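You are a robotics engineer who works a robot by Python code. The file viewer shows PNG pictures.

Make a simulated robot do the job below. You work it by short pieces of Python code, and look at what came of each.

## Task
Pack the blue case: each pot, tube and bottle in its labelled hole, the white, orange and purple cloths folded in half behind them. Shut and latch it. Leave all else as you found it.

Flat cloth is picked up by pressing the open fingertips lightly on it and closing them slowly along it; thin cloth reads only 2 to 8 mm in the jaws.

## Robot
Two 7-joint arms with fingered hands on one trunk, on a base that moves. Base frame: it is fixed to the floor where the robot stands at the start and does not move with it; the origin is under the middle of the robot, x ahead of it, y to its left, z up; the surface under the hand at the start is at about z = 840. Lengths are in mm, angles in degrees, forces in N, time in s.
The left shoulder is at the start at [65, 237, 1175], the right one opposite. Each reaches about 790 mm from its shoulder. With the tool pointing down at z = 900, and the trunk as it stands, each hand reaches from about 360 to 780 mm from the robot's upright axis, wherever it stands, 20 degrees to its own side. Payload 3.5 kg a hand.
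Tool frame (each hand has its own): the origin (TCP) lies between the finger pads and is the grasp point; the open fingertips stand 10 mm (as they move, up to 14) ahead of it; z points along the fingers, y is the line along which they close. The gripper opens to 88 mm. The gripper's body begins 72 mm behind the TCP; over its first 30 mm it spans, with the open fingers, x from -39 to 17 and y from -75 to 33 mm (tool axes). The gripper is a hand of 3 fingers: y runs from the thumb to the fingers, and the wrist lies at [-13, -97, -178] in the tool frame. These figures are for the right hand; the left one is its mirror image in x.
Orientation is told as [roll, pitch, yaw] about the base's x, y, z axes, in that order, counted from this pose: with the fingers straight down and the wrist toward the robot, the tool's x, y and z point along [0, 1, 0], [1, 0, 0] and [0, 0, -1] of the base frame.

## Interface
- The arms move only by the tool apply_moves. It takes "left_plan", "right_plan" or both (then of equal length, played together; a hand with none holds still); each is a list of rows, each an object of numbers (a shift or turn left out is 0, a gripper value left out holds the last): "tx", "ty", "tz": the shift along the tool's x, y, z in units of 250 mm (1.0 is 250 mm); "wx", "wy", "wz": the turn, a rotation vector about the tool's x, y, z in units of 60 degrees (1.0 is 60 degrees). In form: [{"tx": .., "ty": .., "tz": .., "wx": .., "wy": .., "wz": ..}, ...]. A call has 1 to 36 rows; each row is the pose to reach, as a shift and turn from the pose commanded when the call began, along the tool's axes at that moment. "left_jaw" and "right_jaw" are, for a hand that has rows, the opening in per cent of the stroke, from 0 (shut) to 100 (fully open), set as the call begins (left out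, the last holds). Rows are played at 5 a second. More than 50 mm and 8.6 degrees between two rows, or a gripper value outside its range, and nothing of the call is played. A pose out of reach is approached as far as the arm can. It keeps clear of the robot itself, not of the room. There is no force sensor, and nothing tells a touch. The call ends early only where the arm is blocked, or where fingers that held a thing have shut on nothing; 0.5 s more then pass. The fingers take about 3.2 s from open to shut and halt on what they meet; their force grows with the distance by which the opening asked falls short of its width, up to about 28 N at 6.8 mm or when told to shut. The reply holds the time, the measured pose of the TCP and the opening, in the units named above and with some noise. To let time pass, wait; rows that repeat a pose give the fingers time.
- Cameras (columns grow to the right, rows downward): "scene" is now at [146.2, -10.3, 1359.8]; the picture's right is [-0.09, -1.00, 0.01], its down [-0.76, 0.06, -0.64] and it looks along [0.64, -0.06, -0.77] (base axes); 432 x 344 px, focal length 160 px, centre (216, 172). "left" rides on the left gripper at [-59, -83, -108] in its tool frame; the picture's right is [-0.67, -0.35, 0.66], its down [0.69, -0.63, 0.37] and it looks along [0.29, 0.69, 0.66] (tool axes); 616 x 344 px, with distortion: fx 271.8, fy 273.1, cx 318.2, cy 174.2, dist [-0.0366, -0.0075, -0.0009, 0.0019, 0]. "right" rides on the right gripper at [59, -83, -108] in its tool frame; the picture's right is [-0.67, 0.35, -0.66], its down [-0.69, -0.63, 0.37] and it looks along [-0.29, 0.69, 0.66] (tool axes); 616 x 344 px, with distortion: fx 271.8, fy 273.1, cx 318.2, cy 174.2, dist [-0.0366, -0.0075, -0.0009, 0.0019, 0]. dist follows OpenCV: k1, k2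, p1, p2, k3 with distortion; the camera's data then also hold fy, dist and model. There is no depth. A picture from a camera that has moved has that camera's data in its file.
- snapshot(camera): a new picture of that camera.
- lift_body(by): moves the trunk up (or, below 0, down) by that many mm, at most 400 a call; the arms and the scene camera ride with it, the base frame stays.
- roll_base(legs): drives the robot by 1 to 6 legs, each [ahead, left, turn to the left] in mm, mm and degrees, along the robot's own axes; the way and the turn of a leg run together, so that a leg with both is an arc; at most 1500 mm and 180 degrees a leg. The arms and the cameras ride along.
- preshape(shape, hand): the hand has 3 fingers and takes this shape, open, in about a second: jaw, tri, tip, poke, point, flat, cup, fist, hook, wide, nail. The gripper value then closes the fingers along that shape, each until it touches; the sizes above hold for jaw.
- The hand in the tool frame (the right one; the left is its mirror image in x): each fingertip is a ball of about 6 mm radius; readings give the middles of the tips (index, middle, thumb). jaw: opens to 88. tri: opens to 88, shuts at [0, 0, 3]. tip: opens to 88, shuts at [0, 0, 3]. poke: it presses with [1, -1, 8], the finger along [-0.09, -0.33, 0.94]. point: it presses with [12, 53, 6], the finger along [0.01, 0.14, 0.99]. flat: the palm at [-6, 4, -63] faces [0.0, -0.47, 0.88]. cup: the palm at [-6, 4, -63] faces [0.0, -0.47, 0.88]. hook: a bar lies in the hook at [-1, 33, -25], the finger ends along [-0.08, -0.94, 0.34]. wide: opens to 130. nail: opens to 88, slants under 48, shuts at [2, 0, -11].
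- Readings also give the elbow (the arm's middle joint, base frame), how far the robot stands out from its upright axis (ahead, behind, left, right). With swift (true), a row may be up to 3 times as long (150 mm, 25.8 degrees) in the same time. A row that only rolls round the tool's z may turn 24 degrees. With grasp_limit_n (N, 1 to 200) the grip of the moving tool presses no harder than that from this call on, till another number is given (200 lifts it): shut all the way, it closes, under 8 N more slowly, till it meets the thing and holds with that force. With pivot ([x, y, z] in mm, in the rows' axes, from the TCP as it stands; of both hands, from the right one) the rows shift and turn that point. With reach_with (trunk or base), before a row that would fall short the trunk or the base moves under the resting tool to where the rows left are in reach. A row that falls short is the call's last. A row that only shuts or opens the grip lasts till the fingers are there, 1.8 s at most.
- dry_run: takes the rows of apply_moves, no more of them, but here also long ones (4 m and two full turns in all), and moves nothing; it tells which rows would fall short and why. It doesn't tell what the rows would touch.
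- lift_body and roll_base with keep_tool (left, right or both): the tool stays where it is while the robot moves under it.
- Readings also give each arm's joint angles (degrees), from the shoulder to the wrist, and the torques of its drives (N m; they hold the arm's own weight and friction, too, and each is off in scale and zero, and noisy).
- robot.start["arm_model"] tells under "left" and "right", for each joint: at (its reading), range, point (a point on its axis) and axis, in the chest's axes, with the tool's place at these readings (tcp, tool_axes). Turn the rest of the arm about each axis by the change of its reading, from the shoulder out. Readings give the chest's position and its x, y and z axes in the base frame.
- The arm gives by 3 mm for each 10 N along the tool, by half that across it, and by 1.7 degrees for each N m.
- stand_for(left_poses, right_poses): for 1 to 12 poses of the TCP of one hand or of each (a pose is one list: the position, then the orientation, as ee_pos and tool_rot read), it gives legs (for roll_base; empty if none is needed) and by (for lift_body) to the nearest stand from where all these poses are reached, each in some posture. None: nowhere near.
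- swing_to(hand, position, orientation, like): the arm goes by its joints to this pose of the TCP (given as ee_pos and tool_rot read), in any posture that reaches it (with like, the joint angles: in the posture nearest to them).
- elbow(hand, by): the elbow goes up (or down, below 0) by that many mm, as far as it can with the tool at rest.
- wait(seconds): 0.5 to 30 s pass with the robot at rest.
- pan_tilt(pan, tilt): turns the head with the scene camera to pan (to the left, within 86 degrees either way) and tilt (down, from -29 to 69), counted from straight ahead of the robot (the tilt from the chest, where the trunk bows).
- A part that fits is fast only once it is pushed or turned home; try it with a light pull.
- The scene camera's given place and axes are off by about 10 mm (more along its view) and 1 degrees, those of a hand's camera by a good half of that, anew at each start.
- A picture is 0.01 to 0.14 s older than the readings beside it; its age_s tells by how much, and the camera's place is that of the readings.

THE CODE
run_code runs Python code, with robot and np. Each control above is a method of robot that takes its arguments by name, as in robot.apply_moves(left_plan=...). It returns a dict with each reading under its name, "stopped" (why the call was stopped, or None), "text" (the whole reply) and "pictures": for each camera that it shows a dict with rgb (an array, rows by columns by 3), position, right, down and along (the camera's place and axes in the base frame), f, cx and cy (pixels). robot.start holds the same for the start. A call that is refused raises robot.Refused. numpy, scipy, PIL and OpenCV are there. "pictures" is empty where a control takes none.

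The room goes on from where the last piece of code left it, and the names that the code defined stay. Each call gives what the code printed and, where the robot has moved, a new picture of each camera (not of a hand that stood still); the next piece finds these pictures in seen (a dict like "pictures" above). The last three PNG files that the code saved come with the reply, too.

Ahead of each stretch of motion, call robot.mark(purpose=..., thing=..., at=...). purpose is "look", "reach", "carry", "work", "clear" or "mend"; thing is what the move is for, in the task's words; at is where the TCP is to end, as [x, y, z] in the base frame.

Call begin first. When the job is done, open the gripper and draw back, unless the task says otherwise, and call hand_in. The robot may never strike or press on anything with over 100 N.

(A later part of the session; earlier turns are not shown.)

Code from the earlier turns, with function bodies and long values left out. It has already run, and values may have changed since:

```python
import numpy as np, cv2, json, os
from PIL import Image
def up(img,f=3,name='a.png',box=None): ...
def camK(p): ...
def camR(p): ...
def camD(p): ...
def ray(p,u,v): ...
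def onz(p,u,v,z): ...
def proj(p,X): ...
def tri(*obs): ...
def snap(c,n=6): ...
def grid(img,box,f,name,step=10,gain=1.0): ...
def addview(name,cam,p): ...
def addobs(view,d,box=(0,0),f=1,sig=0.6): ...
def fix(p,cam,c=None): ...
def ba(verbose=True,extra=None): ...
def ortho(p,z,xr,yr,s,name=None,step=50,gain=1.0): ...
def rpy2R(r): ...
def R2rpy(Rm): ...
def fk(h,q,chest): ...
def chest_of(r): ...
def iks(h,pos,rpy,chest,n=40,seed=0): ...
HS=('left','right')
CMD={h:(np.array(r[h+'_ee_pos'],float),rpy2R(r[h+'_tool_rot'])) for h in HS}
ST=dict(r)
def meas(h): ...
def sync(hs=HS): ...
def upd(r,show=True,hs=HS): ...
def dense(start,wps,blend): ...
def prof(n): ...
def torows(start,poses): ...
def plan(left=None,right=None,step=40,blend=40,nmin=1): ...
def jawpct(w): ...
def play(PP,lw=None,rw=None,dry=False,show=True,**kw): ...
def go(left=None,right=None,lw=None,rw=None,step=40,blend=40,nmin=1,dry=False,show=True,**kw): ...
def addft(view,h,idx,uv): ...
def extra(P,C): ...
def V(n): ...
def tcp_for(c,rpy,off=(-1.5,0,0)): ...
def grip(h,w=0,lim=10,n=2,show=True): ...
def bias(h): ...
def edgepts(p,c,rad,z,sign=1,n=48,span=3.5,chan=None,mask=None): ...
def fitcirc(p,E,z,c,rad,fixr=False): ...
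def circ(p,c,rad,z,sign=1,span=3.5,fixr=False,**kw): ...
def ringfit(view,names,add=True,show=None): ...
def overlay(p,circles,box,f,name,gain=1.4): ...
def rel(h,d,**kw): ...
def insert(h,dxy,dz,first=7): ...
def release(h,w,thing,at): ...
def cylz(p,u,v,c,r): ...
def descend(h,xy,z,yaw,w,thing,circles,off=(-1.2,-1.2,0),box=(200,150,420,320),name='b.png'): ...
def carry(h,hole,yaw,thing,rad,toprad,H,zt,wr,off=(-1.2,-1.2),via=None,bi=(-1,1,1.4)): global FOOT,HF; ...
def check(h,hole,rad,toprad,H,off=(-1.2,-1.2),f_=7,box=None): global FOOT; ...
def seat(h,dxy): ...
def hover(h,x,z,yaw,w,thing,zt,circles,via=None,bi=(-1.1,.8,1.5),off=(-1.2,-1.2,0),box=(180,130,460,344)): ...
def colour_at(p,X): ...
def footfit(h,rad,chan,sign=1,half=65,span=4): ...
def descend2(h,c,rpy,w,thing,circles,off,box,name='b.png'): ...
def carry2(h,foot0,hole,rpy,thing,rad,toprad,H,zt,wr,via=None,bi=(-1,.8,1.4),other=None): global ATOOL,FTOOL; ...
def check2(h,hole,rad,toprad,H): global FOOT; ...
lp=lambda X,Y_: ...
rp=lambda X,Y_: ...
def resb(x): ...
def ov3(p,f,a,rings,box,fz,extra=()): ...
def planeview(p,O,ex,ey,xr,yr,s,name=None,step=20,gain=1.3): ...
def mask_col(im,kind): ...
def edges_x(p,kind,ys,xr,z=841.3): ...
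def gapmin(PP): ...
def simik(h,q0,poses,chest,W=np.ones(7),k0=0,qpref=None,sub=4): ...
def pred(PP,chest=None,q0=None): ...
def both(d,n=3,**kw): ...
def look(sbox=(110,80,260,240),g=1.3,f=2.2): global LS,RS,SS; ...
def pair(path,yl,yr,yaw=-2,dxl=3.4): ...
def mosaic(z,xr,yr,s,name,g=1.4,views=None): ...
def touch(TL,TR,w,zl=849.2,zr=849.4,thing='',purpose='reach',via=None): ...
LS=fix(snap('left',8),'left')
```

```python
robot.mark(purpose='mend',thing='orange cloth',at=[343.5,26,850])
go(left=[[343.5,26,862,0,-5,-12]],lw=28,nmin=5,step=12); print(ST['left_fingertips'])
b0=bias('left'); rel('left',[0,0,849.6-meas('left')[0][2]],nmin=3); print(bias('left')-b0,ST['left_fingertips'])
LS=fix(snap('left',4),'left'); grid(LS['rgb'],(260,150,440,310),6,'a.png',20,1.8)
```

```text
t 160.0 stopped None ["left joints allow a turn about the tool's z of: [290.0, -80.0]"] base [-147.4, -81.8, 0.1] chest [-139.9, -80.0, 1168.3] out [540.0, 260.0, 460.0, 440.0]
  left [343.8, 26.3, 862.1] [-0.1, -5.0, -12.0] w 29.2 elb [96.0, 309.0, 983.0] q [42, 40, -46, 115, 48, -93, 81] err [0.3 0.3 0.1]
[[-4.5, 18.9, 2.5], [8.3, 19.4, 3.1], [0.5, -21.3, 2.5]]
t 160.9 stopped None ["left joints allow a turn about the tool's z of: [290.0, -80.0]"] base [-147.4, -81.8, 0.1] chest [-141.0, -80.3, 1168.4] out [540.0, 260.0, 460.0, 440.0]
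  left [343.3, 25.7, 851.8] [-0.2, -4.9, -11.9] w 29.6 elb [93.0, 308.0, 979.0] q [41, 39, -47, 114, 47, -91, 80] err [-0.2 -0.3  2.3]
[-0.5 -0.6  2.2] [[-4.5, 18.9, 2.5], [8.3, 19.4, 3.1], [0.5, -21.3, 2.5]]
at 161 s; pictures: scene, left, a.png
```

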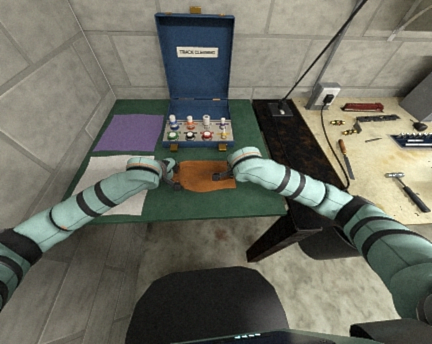

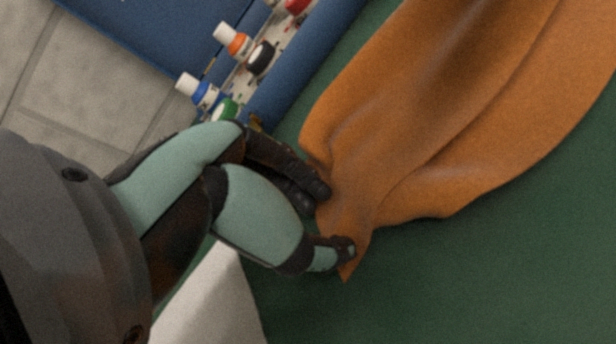

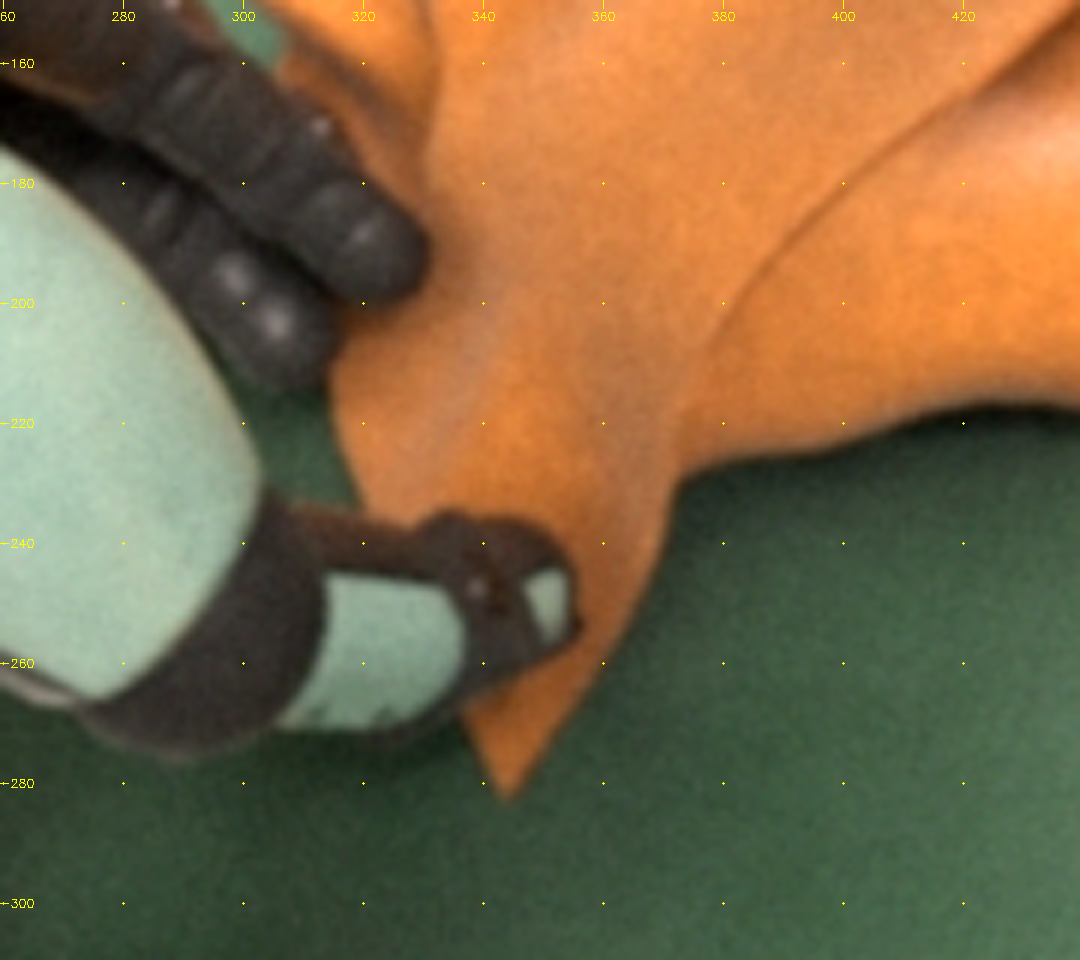

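```python
p,Rm=CMD['left']; play({'left':[(p+[0,0,.5],Rm)]},lw=0,grasp_limit_n=7); print(ST['left_fingertips'])
LS=fix(snap('left',4),'left'); grid(LS['rgb'],(260,150,440,310),6,'a.png',20,1.8)
```

```text
t 163.3 stopped None ["left joints allow a turn about the tool's z of: [290.0, -80.0]"] base [-147.4, -81.7, 0.1] chest [-141.3, -80.2, 1168.3] out [520.0, 260.0, 460.0, 440.0]
  left [342.6, 25.7, 851.5] [-0.2, -4.8, -11.9] w 1.6 elb [93.0, 308.0, 979.0] q [41, 39, -47, 114, 47, -91, 80] err [-0.9 -0.3  1.5]
[[-3.6, -1.9, 2.0], [9.2, -2.1, 1.0], [0.0, -14.6, 1.8]]
at 163 s; pictures: scene, left, a.png
```

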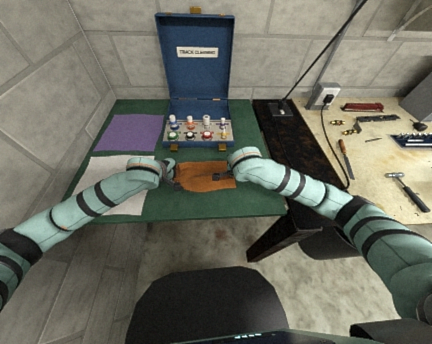

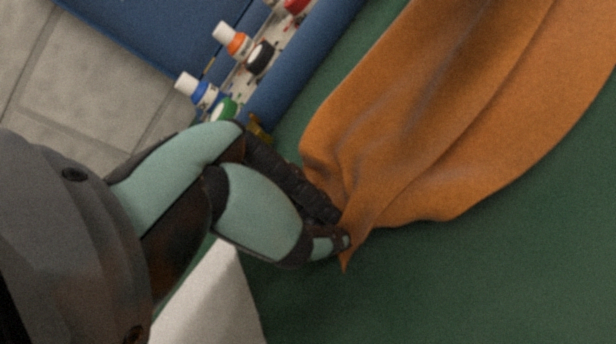

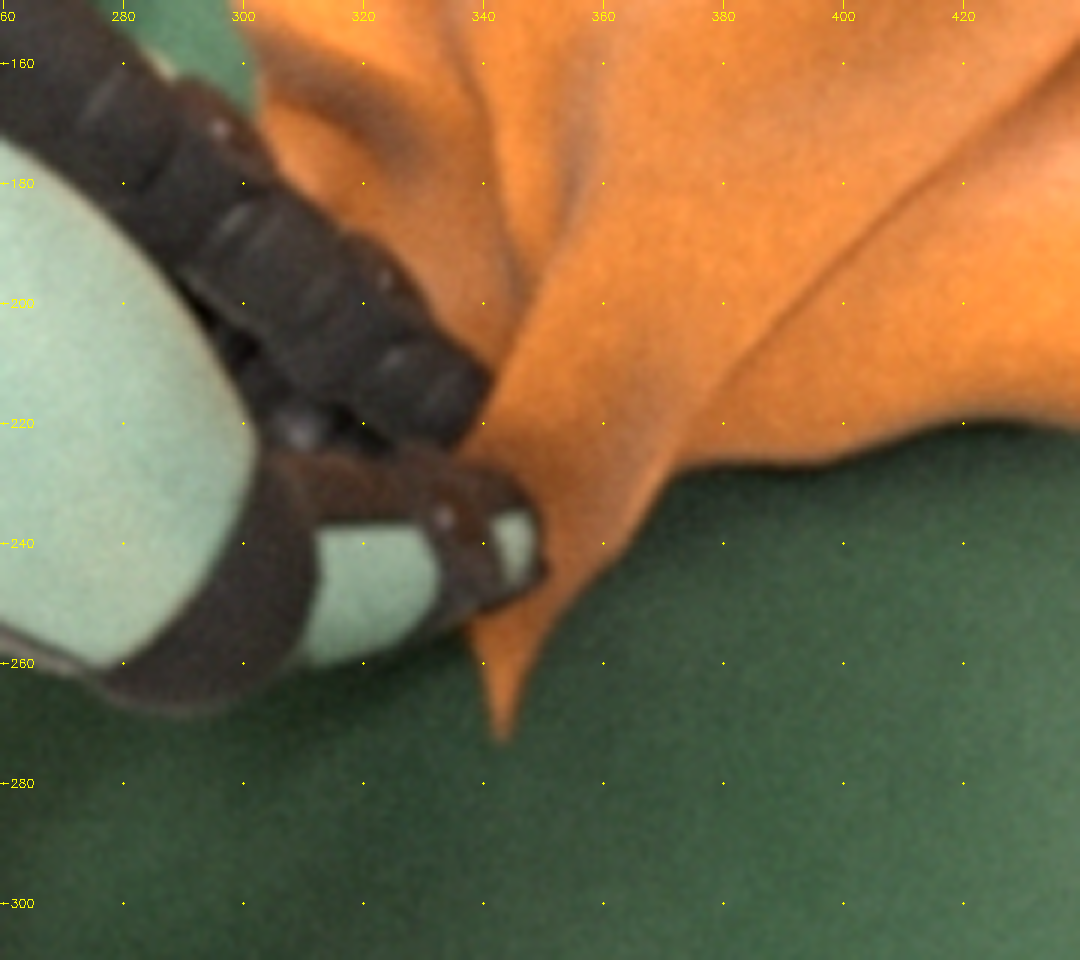

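```python
robot.mark(purpose='carry',thing='orange cloth',at=[340,-186,905])
PP=plan([[343,26,875,0,-5,-12],[350,25,905,0,-5,-6]],[[334,-186,880,0,-2,-2],[342,-188,905,0,-5,-2]],step=10); pred(PP); play(PP)
print(ST['left_fingertips'],ST['right_fingertips']); look(sbox=(130,120,280,230))
```

```text
pred left elbow ymax 310 ymin 296 zmin 979 end [114. 296. 992.] [  46.   37.  -43.  117.   56. -107.   90.] maxerr 0.0
 pred right elbow ymax -446 ymin -448 zmin 982 end [ 118. -448.  993.] [  47.   36.  -45.  118.   57. -116.  103.] maxerr 0.0
t 165.4 stopped None ["left joints allow a turn about the tool's z of: [300.0, -70.0]", "right joints allow a turn about the tool's z of: [60.0, -310.0]"] base [-147.4, -81.8, 0.1] chest [-139.8, -80.2, 1168.2] out [530.0, 260.0, 450.0, 440.0]
  left [349.8, 25.2, 904.8] [0.1, -4.7, -6.3] w 1.2 elb [115.0, 295.0, 991.1] q [46, 37, -42, 117, 56, -107, 90] err [-0.2  0.2 -0.2]
  right [342.0, -188.0, 905.1] [-0.3, -5.0, -1.8] w 0.0 elb [119.0, -448.0, 991.0] q [47, 36, -45, 118, 57, -117, 103] err [0.  0.  0.1]
[[-3.6, -1.9, 2.0], [9.2, -2.1, 1.0], [-0.1, -13.2, 2.4]] [[4.1, 0.5, 1.5], [-8.1, -2.6, 3.1], [0.6, -12.1, 2.3]]
at 165 s; pictures: scene, right, left, a.png, b.png
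```

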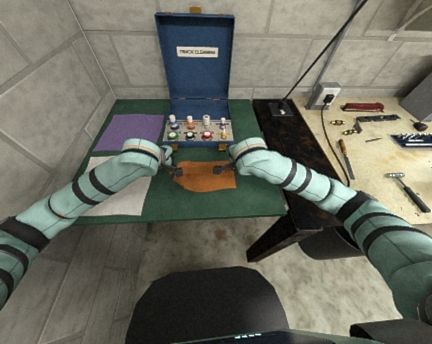

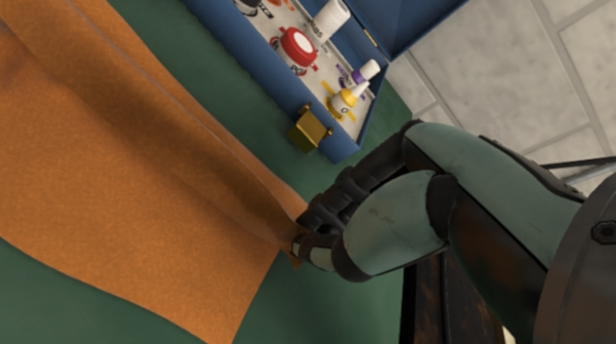

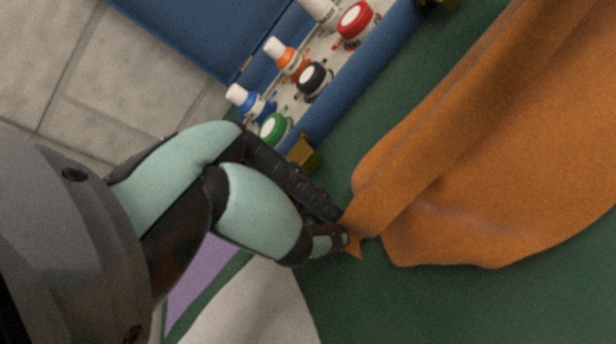

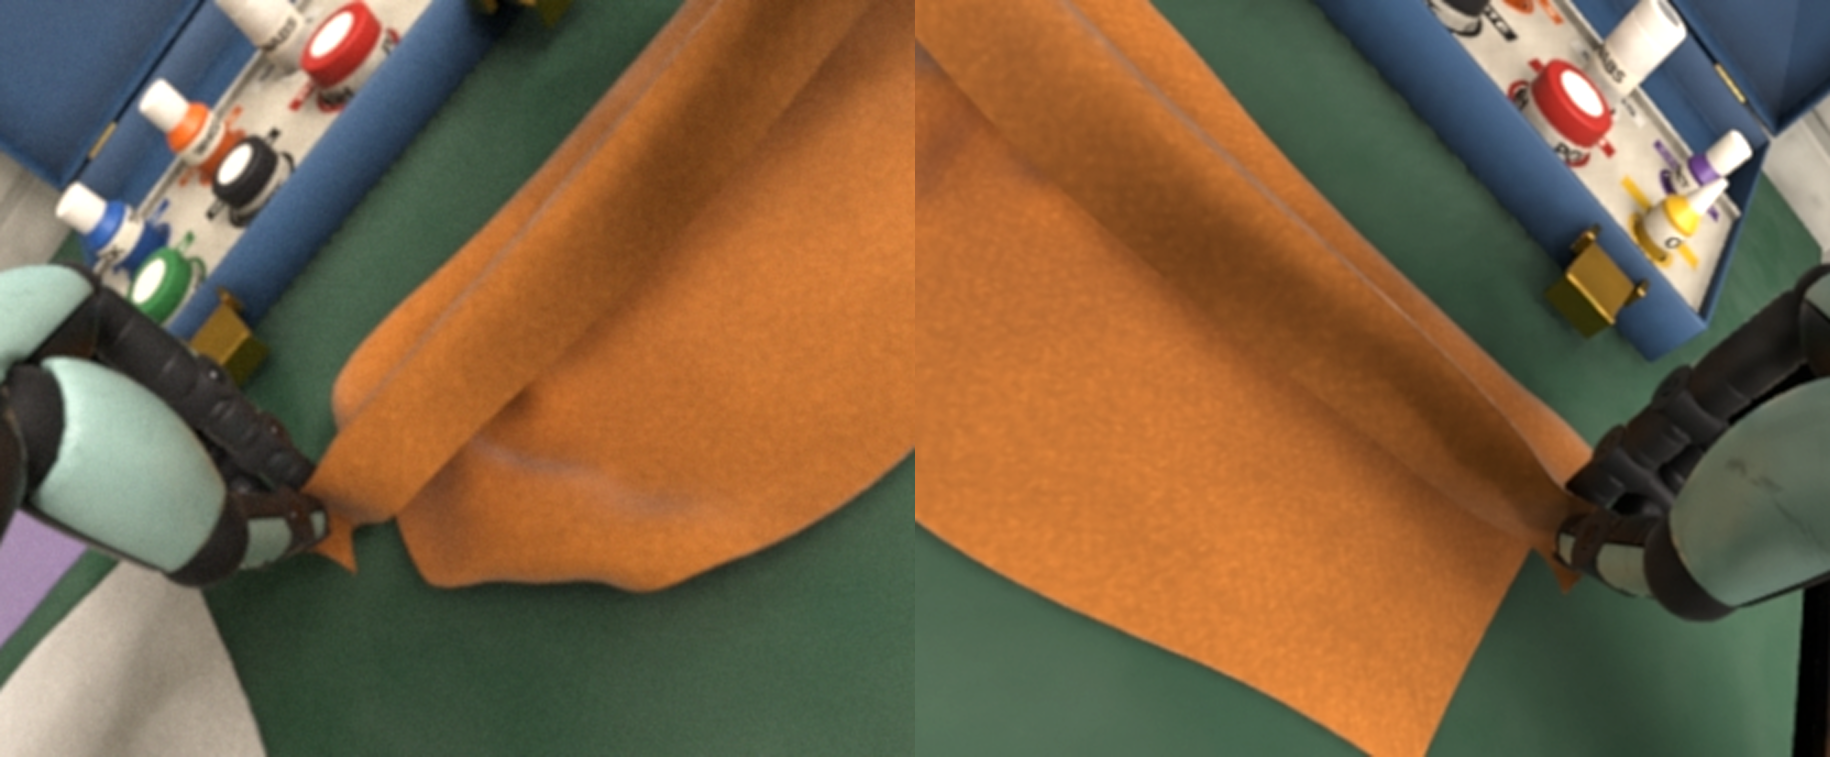

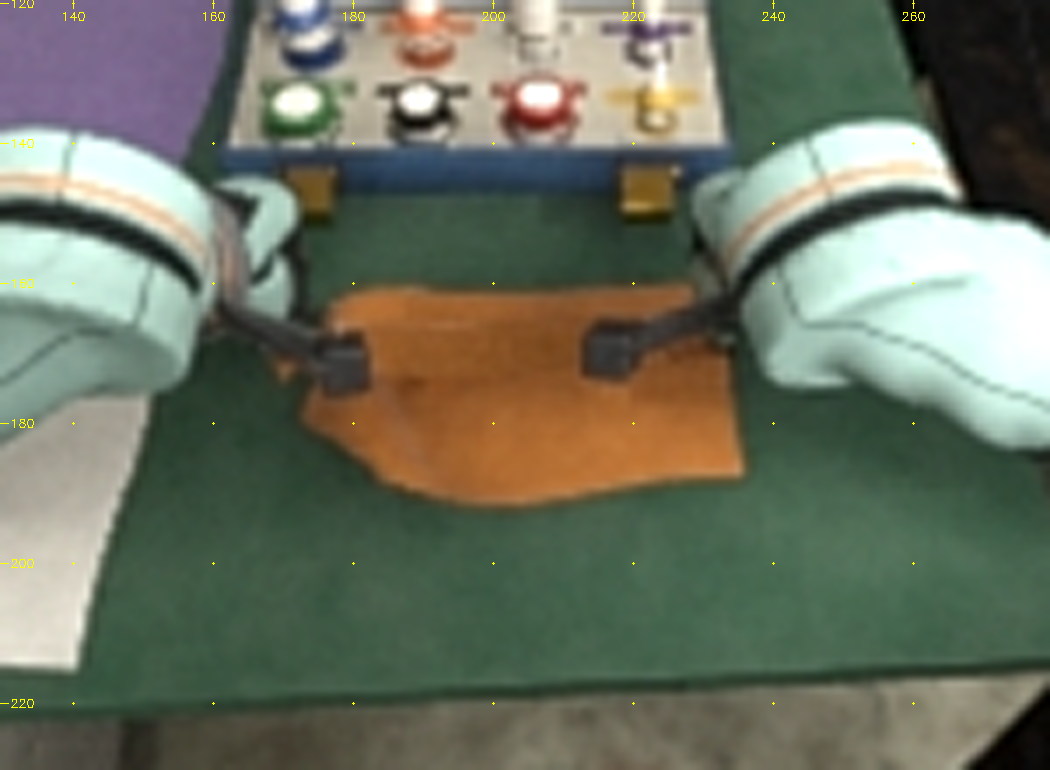

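```python
WL,WR=pair([(375,0,1010,-12),(440,0,1190,-25)],24,-191,dxl=3.6)
PP=plan(WL,WR,step=24); q=pred(PP); play(PP,dry=True); print(gapmin(PP).min())
robot.mark(purpose='carry',thing='orange cloth',at=WR[-1][:3])
play(PP); print(ST['left_fingertips'],ST['right_fingertips']); look(sbox=(110,40,290,200))
planeview(SS,[432,-83,1190],[0,-1,0],[0,0,-1],(-170,170),(-30,300),3,'c.png');
```

```text
pred left elbow ymax 295 ymin 251 zmin 993 end [ 201.  251. 1127.] [  77.   36.  -28.  106.   68. -121.   89.] maxerr 0.0
 pred right elbow ymax -410 ymin -447 zmin 994 end [ 201. -410. 1131.] [  77.   37.  -29.  107.   70. -126.   96.] maxerr 0.0
['every row is in reach']
49.0
t 168.9 stopped None ["left joints allow a turn about the tool's z of: [150.0, -30.0]", "right joints allow a turn about the tool's z of: [30.0, -150.0]"] base [-147.4, -81.8, 0.1] chest [-138.9, -80.1, 1168.4] out [620.0, 260.0, 400.0, 400.0]
  left [444.6, 24.2, 1189.7] [-0.4, -25.1, -2.0] w 1.2 elb [200.0, 251.0, 1130.0] q [77, 37, -28, 106, 68, -120, 89] err [ 1.   0.2 -0.3]
  right [437.3, -190.6, 1190.0] [-0.1, -25.2, -2.1] w 0.0 elb [201.0, -411.0, 1132.0] q [77, 37, -29, 107, 70, -127, 96] err [0.9 0.4 0. ]
[[-3.6, -1.9, 2.0], [9.2, -2.1, 1.0], [-0.1, -12.9, 2.3]] [[4.1, 0.5, 1.5], [-8.1, -2.6, 3.1], [0.6, -12.1, 2.3]]
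at 169 s; pictures: scene, right, left, a.png, b.png, c.png
```

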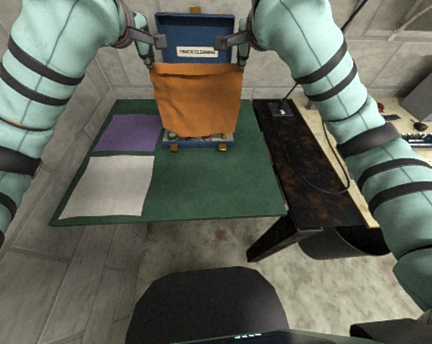

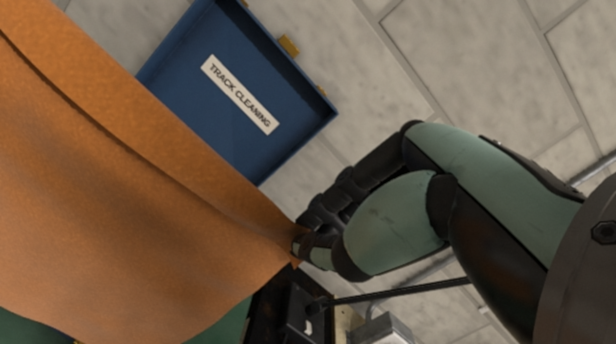

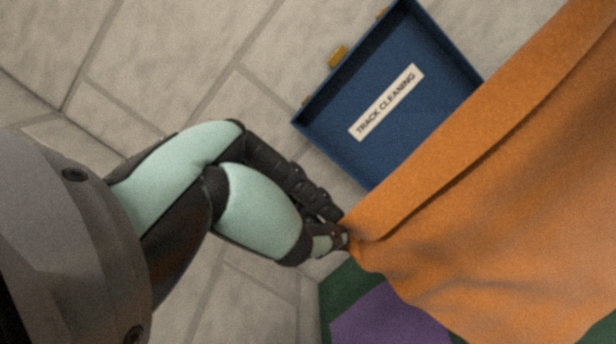

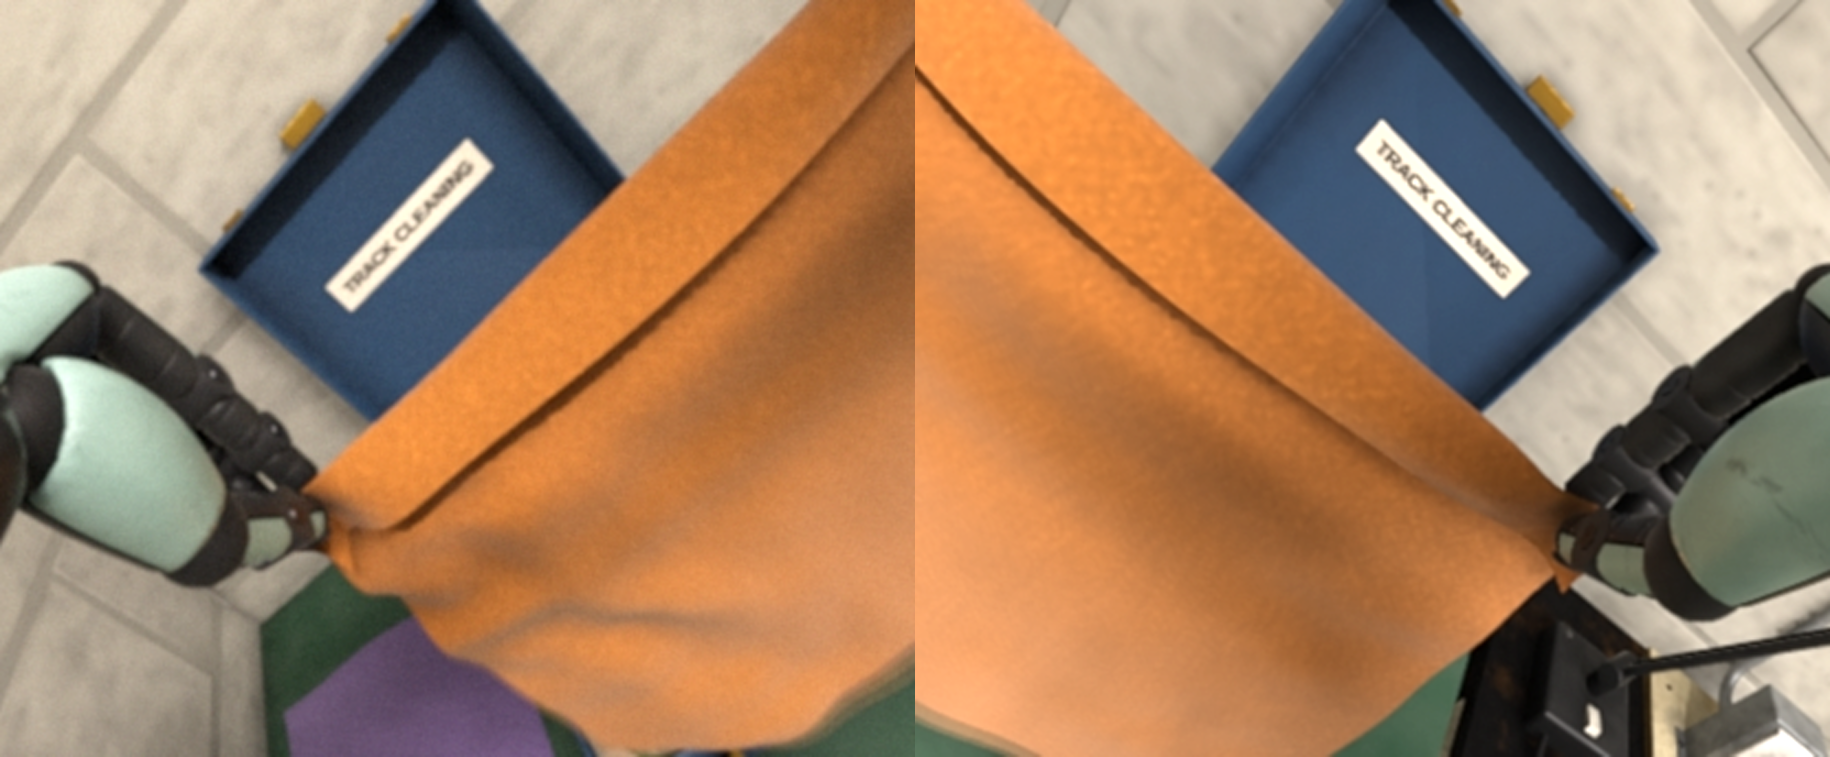

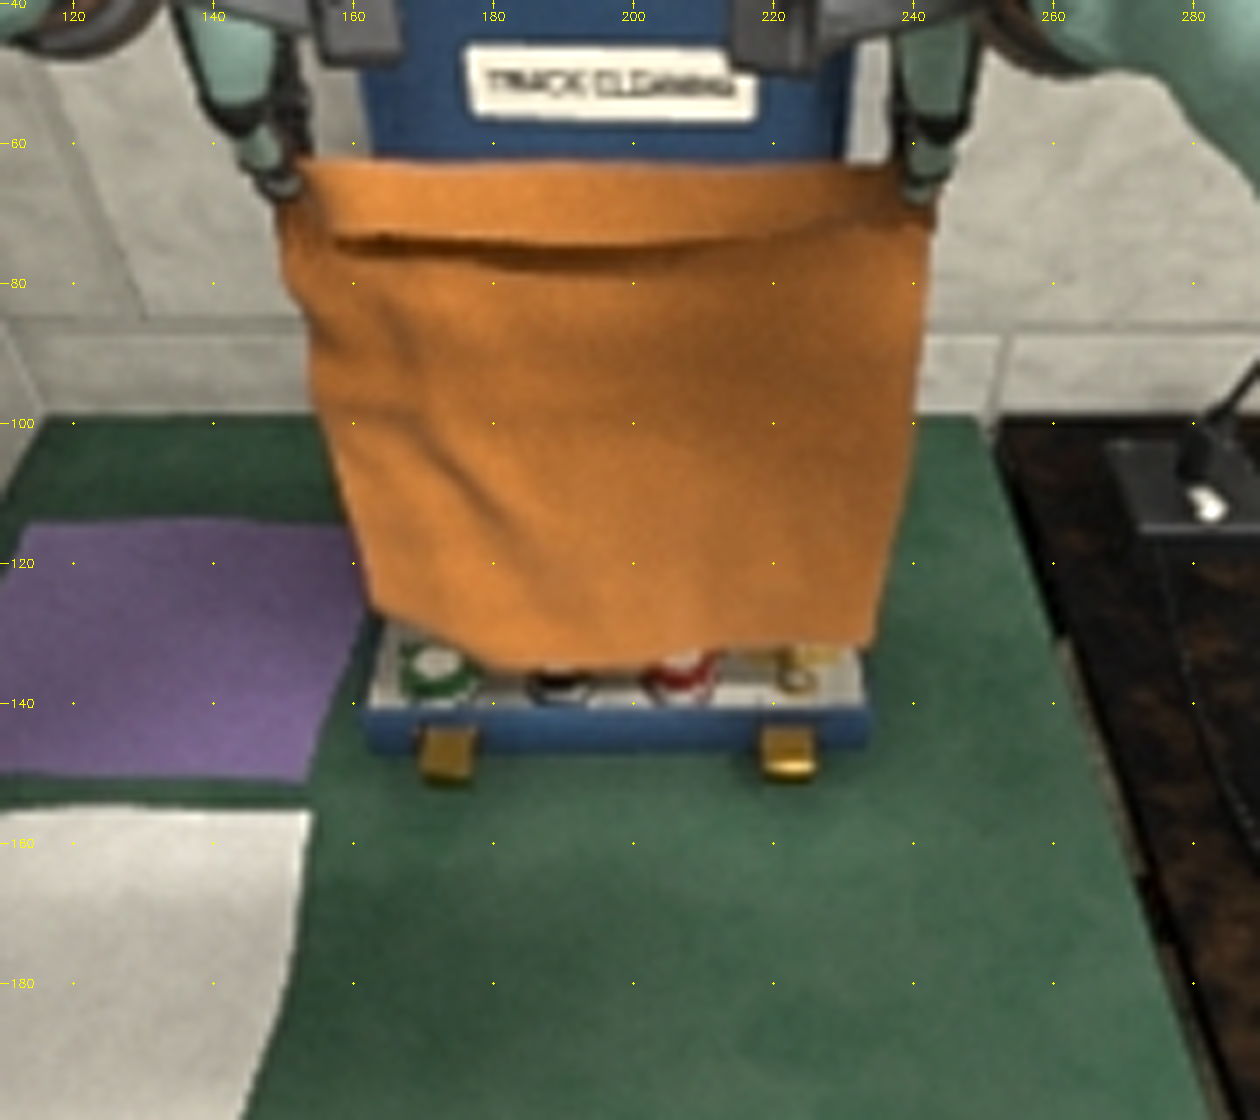

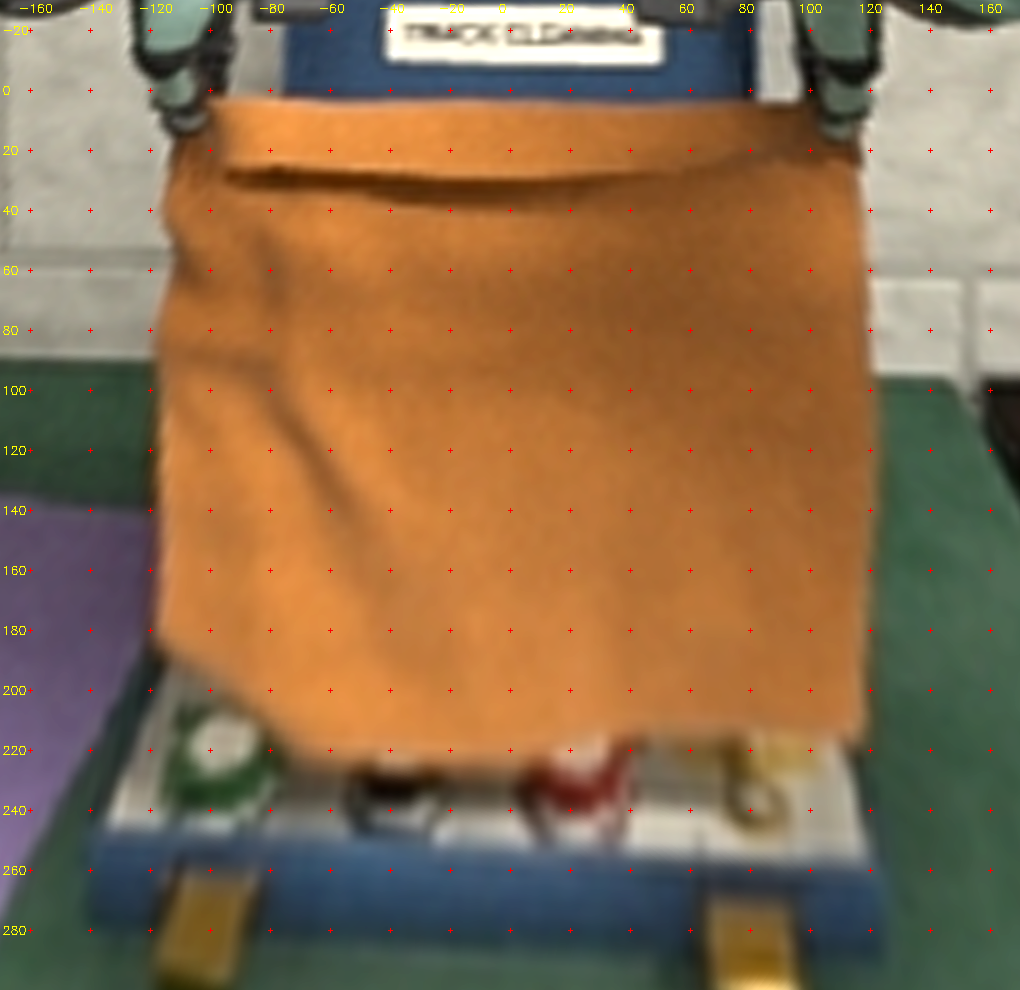

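```python
def roll(legs):
    b={h:bias(h) for h in HS}; r=robot.roll_base(legs=legs); sync(); upd(r); return r
robot.mark(purpose='carry',thing='orange cloth',at=[650,-188,1100])
roll([[133,0,0]])
if not ST['stopped']:
    WL,WR=pair([(640,0,1185,-25),(654,0,1150,-25),(654,0,1090,-25)],26.5,-188.5,dxl=3.3)
    PP=plan(WL,WR,step=20,blend=25); pred(PP); play(PP,dry=True); play(PP)
    look(sbox=(120,60,290,200))
```

```text
t 171.5 stopped None [] base [-13.6, -76.5, -0.1] chest [-5.5, -80.2, 1168.4] out [620.0, 260.0, 400.0, 400.0]
  left [577.8, 23.2, 1189.2] [-0.3, -25.1, -2.1] w 1.2 elb [333.0, 251.0, 1129.0] q [77, 37, -28, 106, 68, -120, 89] err [133.2  -1.   -0.5]
  right [570.2, -191.6, 1189.8] [0.0, -25.0, -2.2] w 0.0 elb [333.0, -411.0, 1133.0] q [77, 37, -29, 107, 70, -127, 96] err [132.9  -1.   -0.2]
 pred left elbow ymax 276 ymin 208 zmin 1062 end [ 324.  226. 1062.] [ 67.  28. -27.  90.  43. -94.  69.] maxerr 0.0
 pred right elbow ymax -352 ymin -442 zmin 1068 end [ 325. -385. 1068.] [ 68.  28. -30.  91.  43. -99.  76.] maxerr 4.3
['every row is in reach']
t 176.2 stopped None ["left joints allow a turn about the tool's z of: [10.0, -10.0]", "right joints allow a turn about the tool's z of: [20.0, -20.0]"] base [-13.7, -76.5, -0.1] chest [-5.4, -80.5, 1168.4] out [830.0, 260.0, 300.0, 310.0]
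  left [792.7, 24.4, 1089.8] [0.2, -24.9, -2.0] w 1.2 elb [352.0, 125.0, 1178.0] q [93, 17, -37, 26, 42, -50, 42] err [135.4  -2.1  -0.2]
  right [782.1, -190.3, 1089.3] [0.0, -25.0, -2.2] w 0.0 elb [352.0, -306.0, 1163.0] q [90, 20, -40, 36, 40, -59, 55] err [131.4  -1.8  -0.7]
at 177 s; pictures: scene, right, left, a.png, b.png
```

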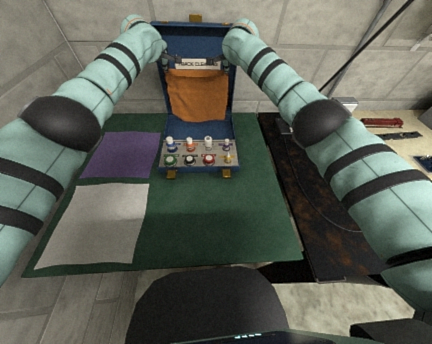

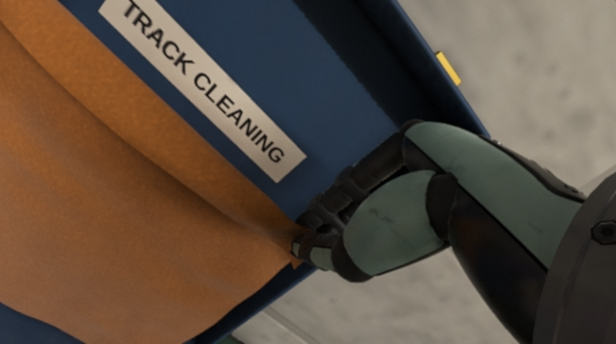

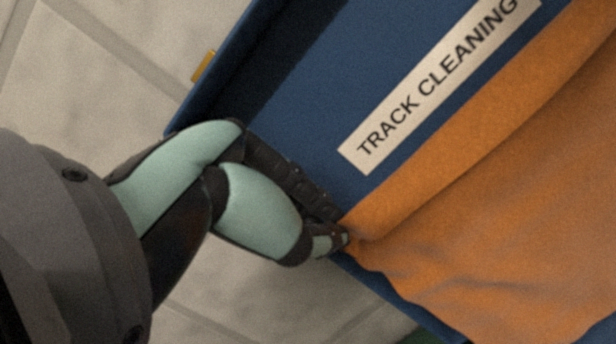

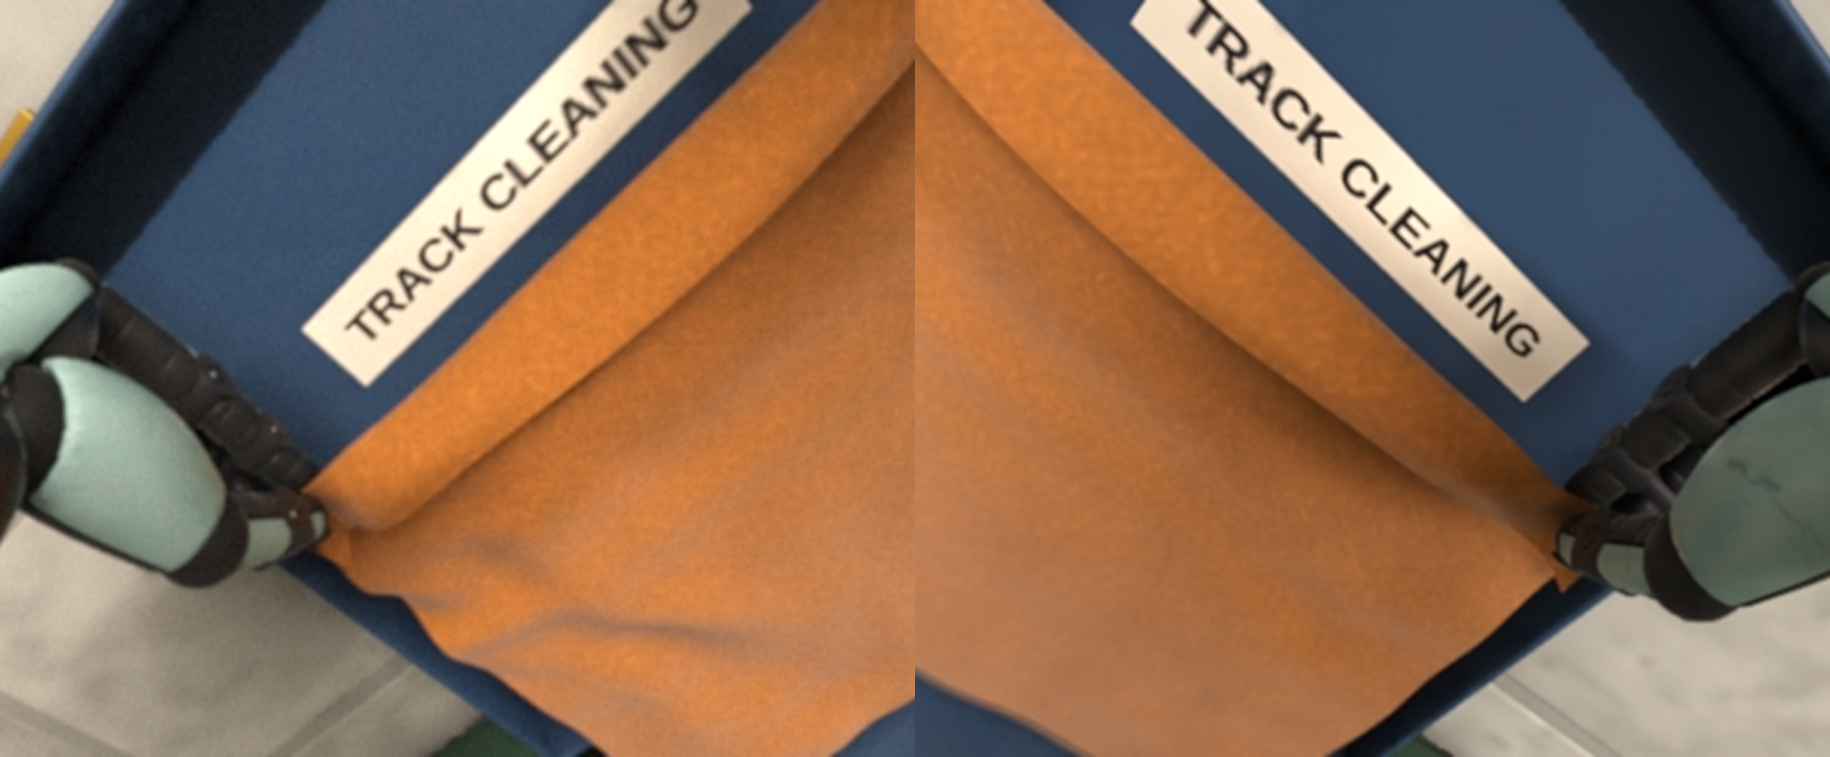

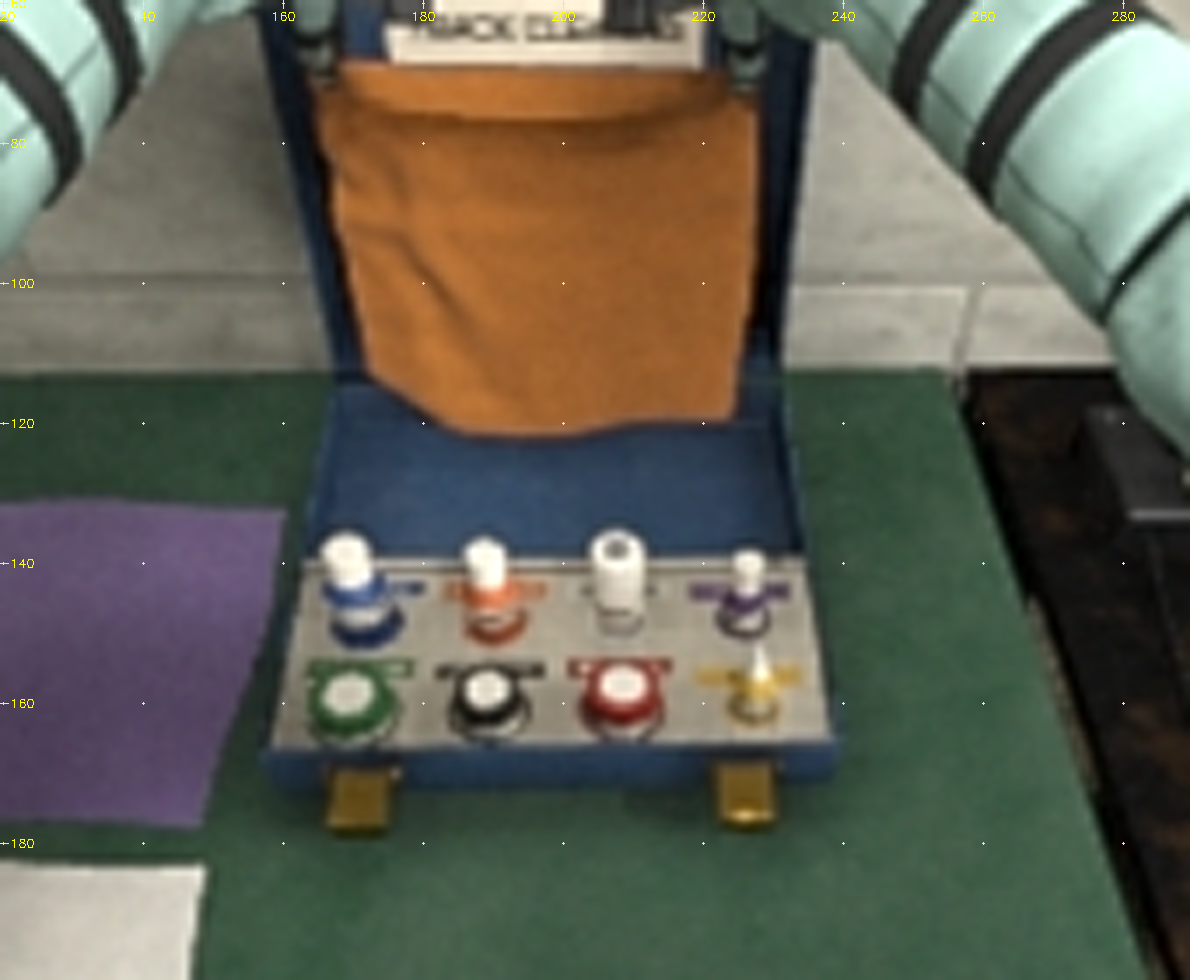

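```python
def roll(legs):
    r=robot.roll_base(legs=legs); upd(r,False); sync(); upd(r); return r
sync(); SSa=SS
WL,WR=pair([(720,0,1100,-25),(652,0,1092,-25)],26.5,-188.5,dxl=3.3)
PP=plan(WL,WR,step=18,blend=25); pred(PP); play(PP,dry=True)
robot.mark(purpose='mend',thing='orange cloth',at=WR[-1][:3]); play(PP)
look(sbox=(120,60,290,200))
a=planeview(SSa,[783,-83,1089.5],[0,-1,0],[0,0,-1],(-150,150),(-30,280),3); b=planeview(SS,[648,-81,1092],[0,-1,0],[0,0,-1],(-150,150),(-30,280),3)
Image.fromarray(np.hstack([a,b])).save('c.png')
```

```text
pred left elbow ymax 240 ymin 143 zmin 1079 end [ 326.  240. 1079.] [ 69.  32. -32.  91.  46. -93.  73.] maxerr 0.0
 pred right elbow ymax -314 ymin -396 zmin 1081 end [ 327. -396. 1081.] [ 69.  31. -33.  92.  46. -98.  80.] maxerr 0.0
['every row is in reach']
t 179.9 stopped None ["left joints allow a turn about the tool's z of: [110.0, -100.0]", "right joints allow a turn about the tool's z of: [100.0, -120.0]"] base [-13.7, -76.6, -0.1] chest [-6.3, -80.2, 1168.5] out [690.0, 260.0, 400.0, 400.0]
  left [652.4, 27.9, 1091.4] [-0.1, -25.1, -2.1] w 1.2 elb [324.0, 247.0, 1086.0] q [70, 34, -34, 92, 47, -92, 75] err [-2.9  1.4 -0.6]
  right [648.3, -188.2, 1092.8] [0.0, -24.6, -1.8] w 0.0 elb [326.0, -401.0, 1089.0] q [71, 33, -35, 92, 47, -98, 80] err [-0.4  0.3  0.8]
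at 181 s; pictures: scene, right, left, a.png, b.png, c.png
```

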